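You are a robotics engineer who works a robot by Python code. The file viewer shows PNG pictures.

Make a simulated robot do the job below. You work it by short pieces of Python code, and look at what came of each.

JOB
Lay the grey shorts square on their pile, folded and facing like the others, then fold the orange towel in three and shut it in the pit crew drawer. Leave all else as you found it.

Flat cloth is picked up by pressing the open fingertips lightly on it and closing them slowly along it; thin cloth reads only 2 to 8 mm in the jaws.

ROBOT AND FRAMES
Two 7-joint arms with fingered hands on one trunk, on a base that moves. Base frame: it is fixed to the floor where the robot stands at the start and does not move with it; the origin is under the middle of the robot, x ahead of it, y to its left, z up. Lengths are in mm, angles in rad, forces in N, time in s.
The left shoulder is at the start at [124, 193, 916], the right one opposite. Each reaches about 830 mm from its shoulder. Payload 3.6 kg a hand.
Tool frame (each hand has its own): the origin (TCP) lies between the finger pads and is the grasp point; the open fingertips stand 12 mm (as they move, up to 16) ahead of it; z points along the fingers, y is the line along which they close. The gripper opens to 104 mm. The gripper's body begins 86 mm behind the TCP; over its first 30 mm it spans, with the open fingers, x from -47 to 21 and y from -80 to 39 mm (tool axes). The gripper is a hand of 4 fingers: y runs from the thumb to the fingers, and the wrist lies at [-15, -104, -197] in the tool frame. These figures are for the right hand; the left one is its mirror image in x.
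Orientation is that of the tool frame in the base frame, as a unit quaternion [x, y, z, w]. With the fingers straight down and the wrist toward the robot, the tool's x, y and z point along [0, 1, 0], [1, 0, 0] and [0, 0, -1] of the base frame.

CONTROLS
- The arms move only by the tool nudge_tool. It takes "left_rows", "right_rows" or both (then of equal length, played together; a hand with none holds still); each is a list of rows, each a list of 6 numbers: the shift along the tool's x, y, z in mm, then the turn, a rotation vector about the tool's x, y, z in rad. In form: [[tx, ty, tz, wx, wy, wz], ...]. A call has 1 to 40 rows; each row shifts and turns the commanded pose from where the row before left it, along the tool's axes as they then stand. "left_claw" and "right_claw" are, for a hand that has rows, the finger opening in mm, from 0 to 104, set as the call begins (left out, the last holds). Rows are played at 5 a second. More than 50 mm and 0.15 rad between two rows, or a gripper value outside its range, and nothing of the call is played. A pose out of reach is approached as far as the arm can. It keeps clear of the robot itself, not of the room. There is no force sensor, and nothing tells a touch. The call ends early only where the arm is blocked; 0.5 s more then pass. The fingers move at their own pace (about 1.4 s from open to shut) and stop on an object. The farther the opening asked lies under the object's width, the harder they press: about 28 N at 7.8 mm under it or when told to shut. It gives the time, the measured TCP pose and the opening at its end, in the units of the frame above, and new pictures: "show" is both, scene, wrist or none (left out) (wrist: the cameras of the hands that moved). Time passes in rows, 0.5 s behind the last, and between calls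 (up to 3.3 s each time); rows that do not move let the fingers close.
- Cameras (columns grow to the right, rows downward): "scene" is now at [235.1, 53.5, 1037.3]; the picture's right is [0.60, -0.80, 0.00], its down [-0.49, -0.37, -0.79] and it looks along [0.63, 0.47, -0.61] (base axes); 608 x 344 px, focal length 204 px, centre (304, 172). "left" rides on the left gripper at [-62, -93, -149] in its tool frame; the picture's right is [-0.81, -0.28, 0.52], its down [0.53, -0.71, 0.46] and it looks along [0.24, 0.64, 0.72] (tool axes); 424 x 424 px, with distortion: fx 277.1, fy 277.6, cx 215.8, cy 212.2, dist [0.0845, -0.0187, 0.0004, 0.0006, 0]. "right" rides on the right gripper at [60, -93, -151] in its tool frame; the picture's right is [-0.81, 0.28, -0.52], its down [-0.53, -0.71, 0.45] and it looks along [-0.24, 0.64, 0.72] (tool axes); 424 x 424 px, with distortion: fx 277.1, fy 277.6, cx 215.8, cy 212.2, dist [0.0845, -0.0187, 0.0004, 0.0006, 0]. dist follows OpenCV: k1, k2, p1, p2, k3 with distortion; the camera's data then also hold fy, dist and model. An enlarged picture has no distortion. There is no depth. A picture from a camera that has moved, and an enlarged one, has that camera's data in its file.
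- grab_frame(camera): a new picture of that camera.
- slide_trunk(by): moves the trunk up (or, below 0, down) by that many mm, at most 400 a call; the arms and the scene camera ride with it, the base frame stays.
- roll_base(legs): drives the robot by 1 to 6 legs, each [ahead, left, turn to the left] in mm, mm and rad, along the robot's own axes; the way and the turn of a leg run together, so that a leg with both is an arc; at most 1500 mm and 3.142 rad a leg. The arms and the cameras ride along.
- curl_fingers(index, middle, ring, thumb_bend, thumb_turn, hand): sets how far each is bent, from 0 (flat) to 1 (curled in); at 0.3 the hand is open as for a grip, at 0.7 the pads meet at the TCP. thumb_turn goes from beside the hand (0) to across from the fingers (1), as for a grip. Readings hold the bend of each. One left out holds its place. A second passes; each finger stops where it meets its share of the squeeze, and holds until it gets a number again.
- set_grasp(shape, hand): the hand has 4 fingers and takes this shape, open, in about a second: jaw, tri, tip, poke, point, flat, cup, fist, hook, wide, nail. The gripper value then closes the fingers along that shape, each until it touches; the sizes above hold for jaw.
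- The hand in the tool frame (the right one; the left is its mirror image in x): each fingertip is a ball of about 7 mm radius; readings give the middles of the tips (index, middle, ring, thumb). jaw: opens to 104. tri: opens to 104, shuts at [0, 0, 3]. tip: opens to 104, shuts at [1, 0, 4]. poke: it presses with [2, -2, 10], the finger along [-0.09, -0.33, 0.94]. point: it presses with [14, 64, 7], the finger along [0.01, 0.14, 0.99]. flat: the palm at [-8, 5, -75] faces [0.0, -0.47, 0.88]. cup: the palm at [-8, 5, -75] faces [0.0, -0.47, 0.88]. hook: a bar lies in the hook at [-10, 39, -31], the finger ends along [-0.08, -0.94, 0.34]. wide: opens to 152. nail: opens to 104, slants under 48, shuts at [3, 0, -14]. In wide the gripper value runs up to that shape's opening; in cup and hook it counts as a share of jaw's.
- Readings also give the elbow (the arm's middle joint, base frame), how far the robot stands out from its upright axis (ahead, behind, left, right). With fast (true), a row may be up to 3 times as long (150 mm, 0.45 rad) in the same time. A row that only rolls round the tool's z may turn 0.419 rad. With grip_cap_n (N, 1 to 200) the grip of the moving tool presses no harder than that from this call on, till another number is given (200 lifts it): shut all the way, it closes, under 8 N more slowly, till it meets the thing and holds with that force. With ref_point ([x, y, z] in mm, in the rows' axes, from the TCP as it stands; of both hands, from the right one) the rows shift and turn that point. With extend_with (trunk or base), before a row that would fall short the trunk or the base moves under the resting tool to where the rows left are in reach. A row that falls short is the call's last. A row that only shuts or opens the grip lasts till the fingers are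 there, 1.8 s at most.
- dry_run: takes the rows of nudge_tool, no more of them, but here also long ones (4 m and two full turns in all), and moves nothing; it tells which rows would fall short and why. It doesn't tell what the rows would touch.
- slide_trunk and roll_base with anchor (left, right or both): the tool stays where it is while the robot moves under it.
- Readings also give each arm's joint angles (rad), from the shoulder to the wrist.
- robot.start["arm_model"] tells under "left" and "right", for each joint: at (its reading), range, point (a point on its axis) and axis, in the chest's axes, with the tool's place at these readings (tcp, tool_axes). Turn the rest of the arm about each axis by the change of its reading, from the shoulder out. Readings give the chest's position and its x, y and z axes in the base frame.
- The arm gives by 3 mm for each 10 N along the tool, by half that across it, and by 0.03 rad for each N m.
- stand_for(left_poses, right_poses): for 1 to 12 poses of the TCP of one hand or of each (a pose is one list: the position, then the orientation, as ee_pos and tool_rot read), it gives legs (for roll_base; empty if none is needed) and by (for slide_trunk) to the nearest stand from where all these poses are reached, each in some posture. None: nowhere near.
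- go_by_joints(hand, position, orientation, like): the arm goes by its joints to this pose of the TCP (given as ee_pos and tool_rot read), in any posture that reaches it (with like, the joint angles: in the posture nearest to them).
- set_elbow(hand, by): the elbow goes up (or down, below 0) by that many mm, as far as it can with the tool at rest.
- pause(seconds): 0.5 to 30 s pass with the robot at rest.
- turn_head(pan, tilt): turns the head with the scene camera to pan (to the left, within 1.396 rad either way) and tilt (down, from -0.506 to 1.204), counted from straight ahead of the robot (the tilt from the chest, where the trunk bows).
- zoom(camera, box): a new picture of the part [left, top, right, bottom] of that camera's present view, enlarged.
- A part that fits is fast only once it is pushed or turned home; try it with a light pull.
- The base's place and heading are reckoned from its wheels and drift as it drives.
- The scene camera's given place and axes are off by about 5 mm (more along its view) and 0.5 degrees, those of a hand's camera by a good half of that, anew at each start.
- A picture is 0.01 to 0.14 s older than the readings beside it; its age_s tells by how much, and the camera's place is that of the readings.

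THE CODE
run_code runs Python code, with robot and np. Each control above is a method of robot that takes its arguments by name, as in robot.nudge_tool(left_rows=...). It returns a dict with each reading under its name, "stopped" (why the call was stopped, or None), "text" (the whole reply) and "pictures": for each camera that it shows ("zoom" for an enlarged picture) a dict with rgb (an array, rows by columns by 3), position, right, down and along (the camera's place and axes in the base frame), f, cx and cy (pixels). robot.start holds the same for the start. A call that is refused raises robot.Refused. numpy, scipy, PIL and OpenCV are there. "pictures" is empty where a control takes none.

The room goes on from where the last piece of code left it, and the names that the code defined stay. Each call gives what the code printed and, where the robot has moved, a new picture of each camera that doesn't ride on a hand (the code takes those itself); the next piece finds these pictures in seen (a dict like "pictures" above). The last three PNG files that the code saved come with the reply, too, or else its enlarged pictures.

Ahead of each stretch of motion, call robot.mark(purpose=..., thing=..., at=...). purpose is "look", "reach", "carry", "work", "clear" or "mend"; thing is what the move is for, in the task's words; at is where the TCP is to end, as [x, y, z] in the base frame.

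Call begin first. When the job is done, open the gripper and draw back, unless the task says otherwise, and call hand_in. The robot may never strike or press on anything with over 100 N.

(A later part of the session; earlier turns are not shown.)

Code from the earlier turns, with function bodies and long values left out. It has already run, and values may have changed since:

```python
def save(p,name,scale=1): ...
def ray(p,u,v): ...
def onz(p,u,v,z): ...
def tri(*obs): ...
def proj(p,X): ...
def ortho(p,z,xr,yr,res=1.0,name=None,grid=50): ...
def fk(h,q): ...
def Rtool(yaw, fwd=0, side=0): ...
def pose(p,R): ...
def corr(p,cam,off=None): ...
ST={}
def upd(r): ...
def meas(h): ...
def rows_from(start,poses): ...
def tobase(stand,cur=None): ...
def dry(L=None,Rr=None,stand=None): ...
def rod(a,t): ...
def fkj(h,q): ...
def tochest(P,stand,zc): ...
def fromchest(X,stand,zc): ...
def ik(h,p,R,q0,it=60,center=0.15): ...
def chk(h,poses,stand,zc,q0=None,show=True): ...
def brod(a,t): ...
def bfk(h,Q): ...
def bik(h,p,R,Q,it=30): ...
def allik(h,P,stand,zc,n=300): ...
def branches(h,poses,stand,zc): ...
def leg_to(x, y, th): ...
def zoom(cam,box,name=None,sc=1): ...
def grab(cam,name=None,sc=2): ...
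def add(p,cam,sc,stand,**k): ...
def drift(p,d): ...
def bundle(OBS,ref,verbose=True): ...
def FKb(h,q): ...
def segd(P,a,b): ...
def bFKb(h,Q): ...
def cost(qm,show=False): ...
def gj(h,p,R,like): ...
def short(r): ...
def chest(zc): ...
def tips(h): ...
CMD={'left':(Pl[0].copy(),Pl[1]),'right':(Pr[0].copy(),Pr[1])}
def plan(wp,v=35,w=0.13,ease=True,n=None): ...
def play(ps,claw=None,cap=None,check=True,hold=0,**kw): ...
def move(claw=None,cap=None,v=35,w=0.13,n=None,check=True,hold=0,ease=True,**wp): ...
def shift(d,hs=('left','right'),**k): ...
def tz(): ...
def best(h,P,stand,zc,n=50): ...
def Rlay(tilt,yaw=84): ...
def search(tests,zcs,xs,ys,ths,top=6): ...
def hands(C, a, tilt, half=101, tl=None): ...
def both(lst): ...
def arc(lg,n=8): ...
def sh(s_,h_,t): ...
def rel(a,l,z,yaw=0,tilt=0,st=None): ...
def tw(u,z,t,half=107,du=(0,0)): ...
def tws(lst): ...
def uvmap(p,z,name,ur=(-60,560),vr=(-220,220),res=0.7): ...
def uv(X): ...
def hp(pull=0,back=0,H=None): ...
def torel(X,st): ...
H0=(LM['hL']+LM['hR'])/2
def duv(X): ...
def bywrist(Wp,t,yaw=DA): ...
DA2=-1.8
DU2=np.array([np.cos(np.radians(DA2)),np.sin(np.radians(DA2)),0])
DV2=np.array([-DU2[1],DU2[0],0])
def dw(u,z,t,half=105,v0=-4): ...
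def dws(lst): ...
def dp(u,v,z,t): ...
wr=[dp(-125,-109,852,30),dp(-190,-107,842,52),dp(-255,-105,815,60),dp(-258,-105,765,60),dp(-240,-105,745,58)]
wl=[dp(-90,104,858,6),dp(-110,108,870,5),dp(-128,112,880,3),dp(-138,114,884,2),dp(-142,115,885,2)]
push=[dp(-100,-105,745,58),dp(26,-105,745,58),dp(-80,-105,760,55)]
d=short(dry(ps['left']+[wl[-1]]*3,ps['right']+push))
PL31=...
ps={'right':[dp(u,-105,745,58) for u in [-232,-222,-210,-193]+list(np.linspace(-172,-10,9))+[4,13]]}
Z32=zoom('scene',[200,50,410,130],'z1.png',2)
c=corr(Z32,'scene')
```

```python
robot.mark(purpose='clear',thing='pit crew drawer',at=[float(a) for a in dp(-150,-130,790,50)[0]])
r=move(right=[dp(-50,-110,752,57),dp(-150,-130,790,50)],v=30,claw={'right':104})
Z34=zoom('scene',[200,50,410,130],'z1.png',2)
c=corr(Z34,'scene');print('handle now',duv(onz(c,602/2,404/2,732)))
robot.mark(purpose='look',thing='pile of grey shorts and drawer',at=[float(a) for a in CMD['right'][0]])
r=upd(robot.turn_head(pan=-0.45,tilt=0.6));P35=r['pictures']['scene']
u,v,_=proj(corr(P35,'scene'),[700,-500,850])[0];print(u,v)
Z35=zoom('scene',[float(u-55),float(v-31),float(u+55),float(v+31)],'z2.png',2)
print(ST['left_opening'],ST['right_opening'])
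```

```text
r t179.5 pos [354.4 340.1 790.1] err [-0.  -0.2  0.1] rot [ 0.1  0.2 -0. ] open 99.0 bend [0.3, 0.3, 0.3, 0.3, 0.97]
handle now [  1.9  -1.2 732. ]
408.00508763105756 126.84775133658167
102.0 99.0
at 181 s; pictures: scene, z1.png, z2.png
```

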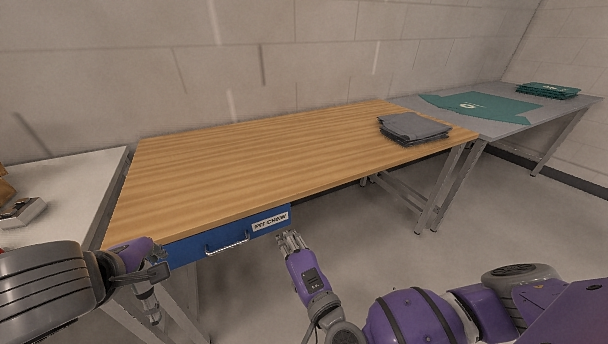

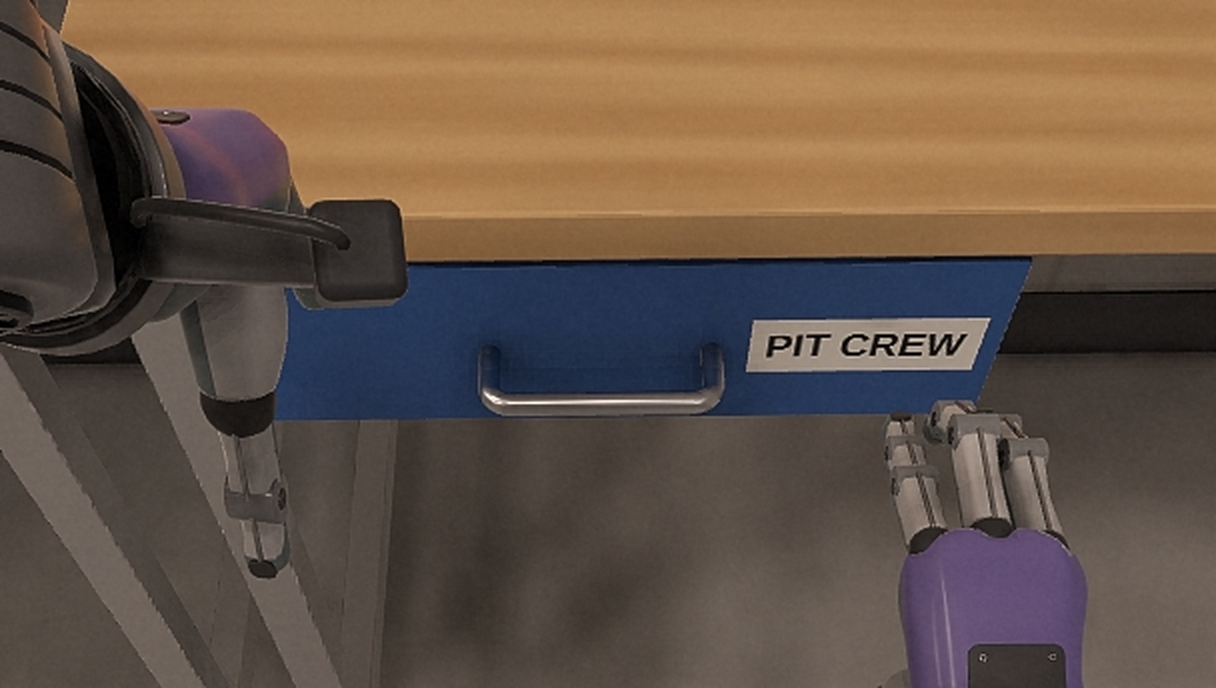

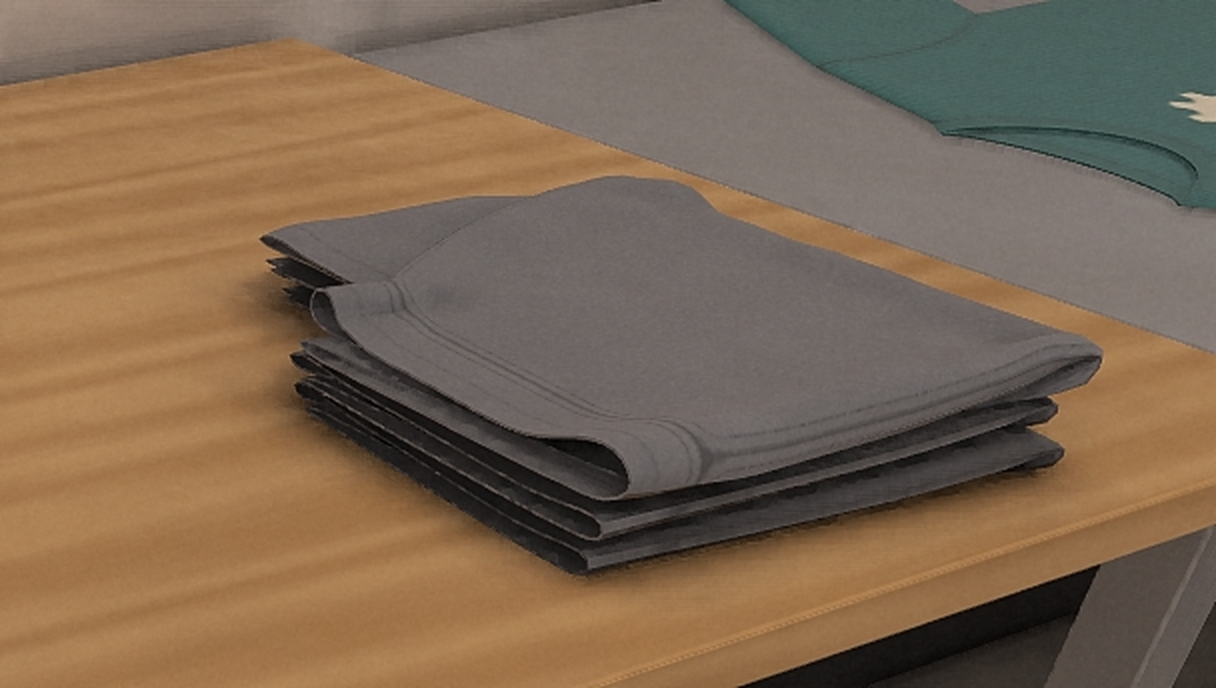

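Request:
hand_in()

```text
Handed in.
```

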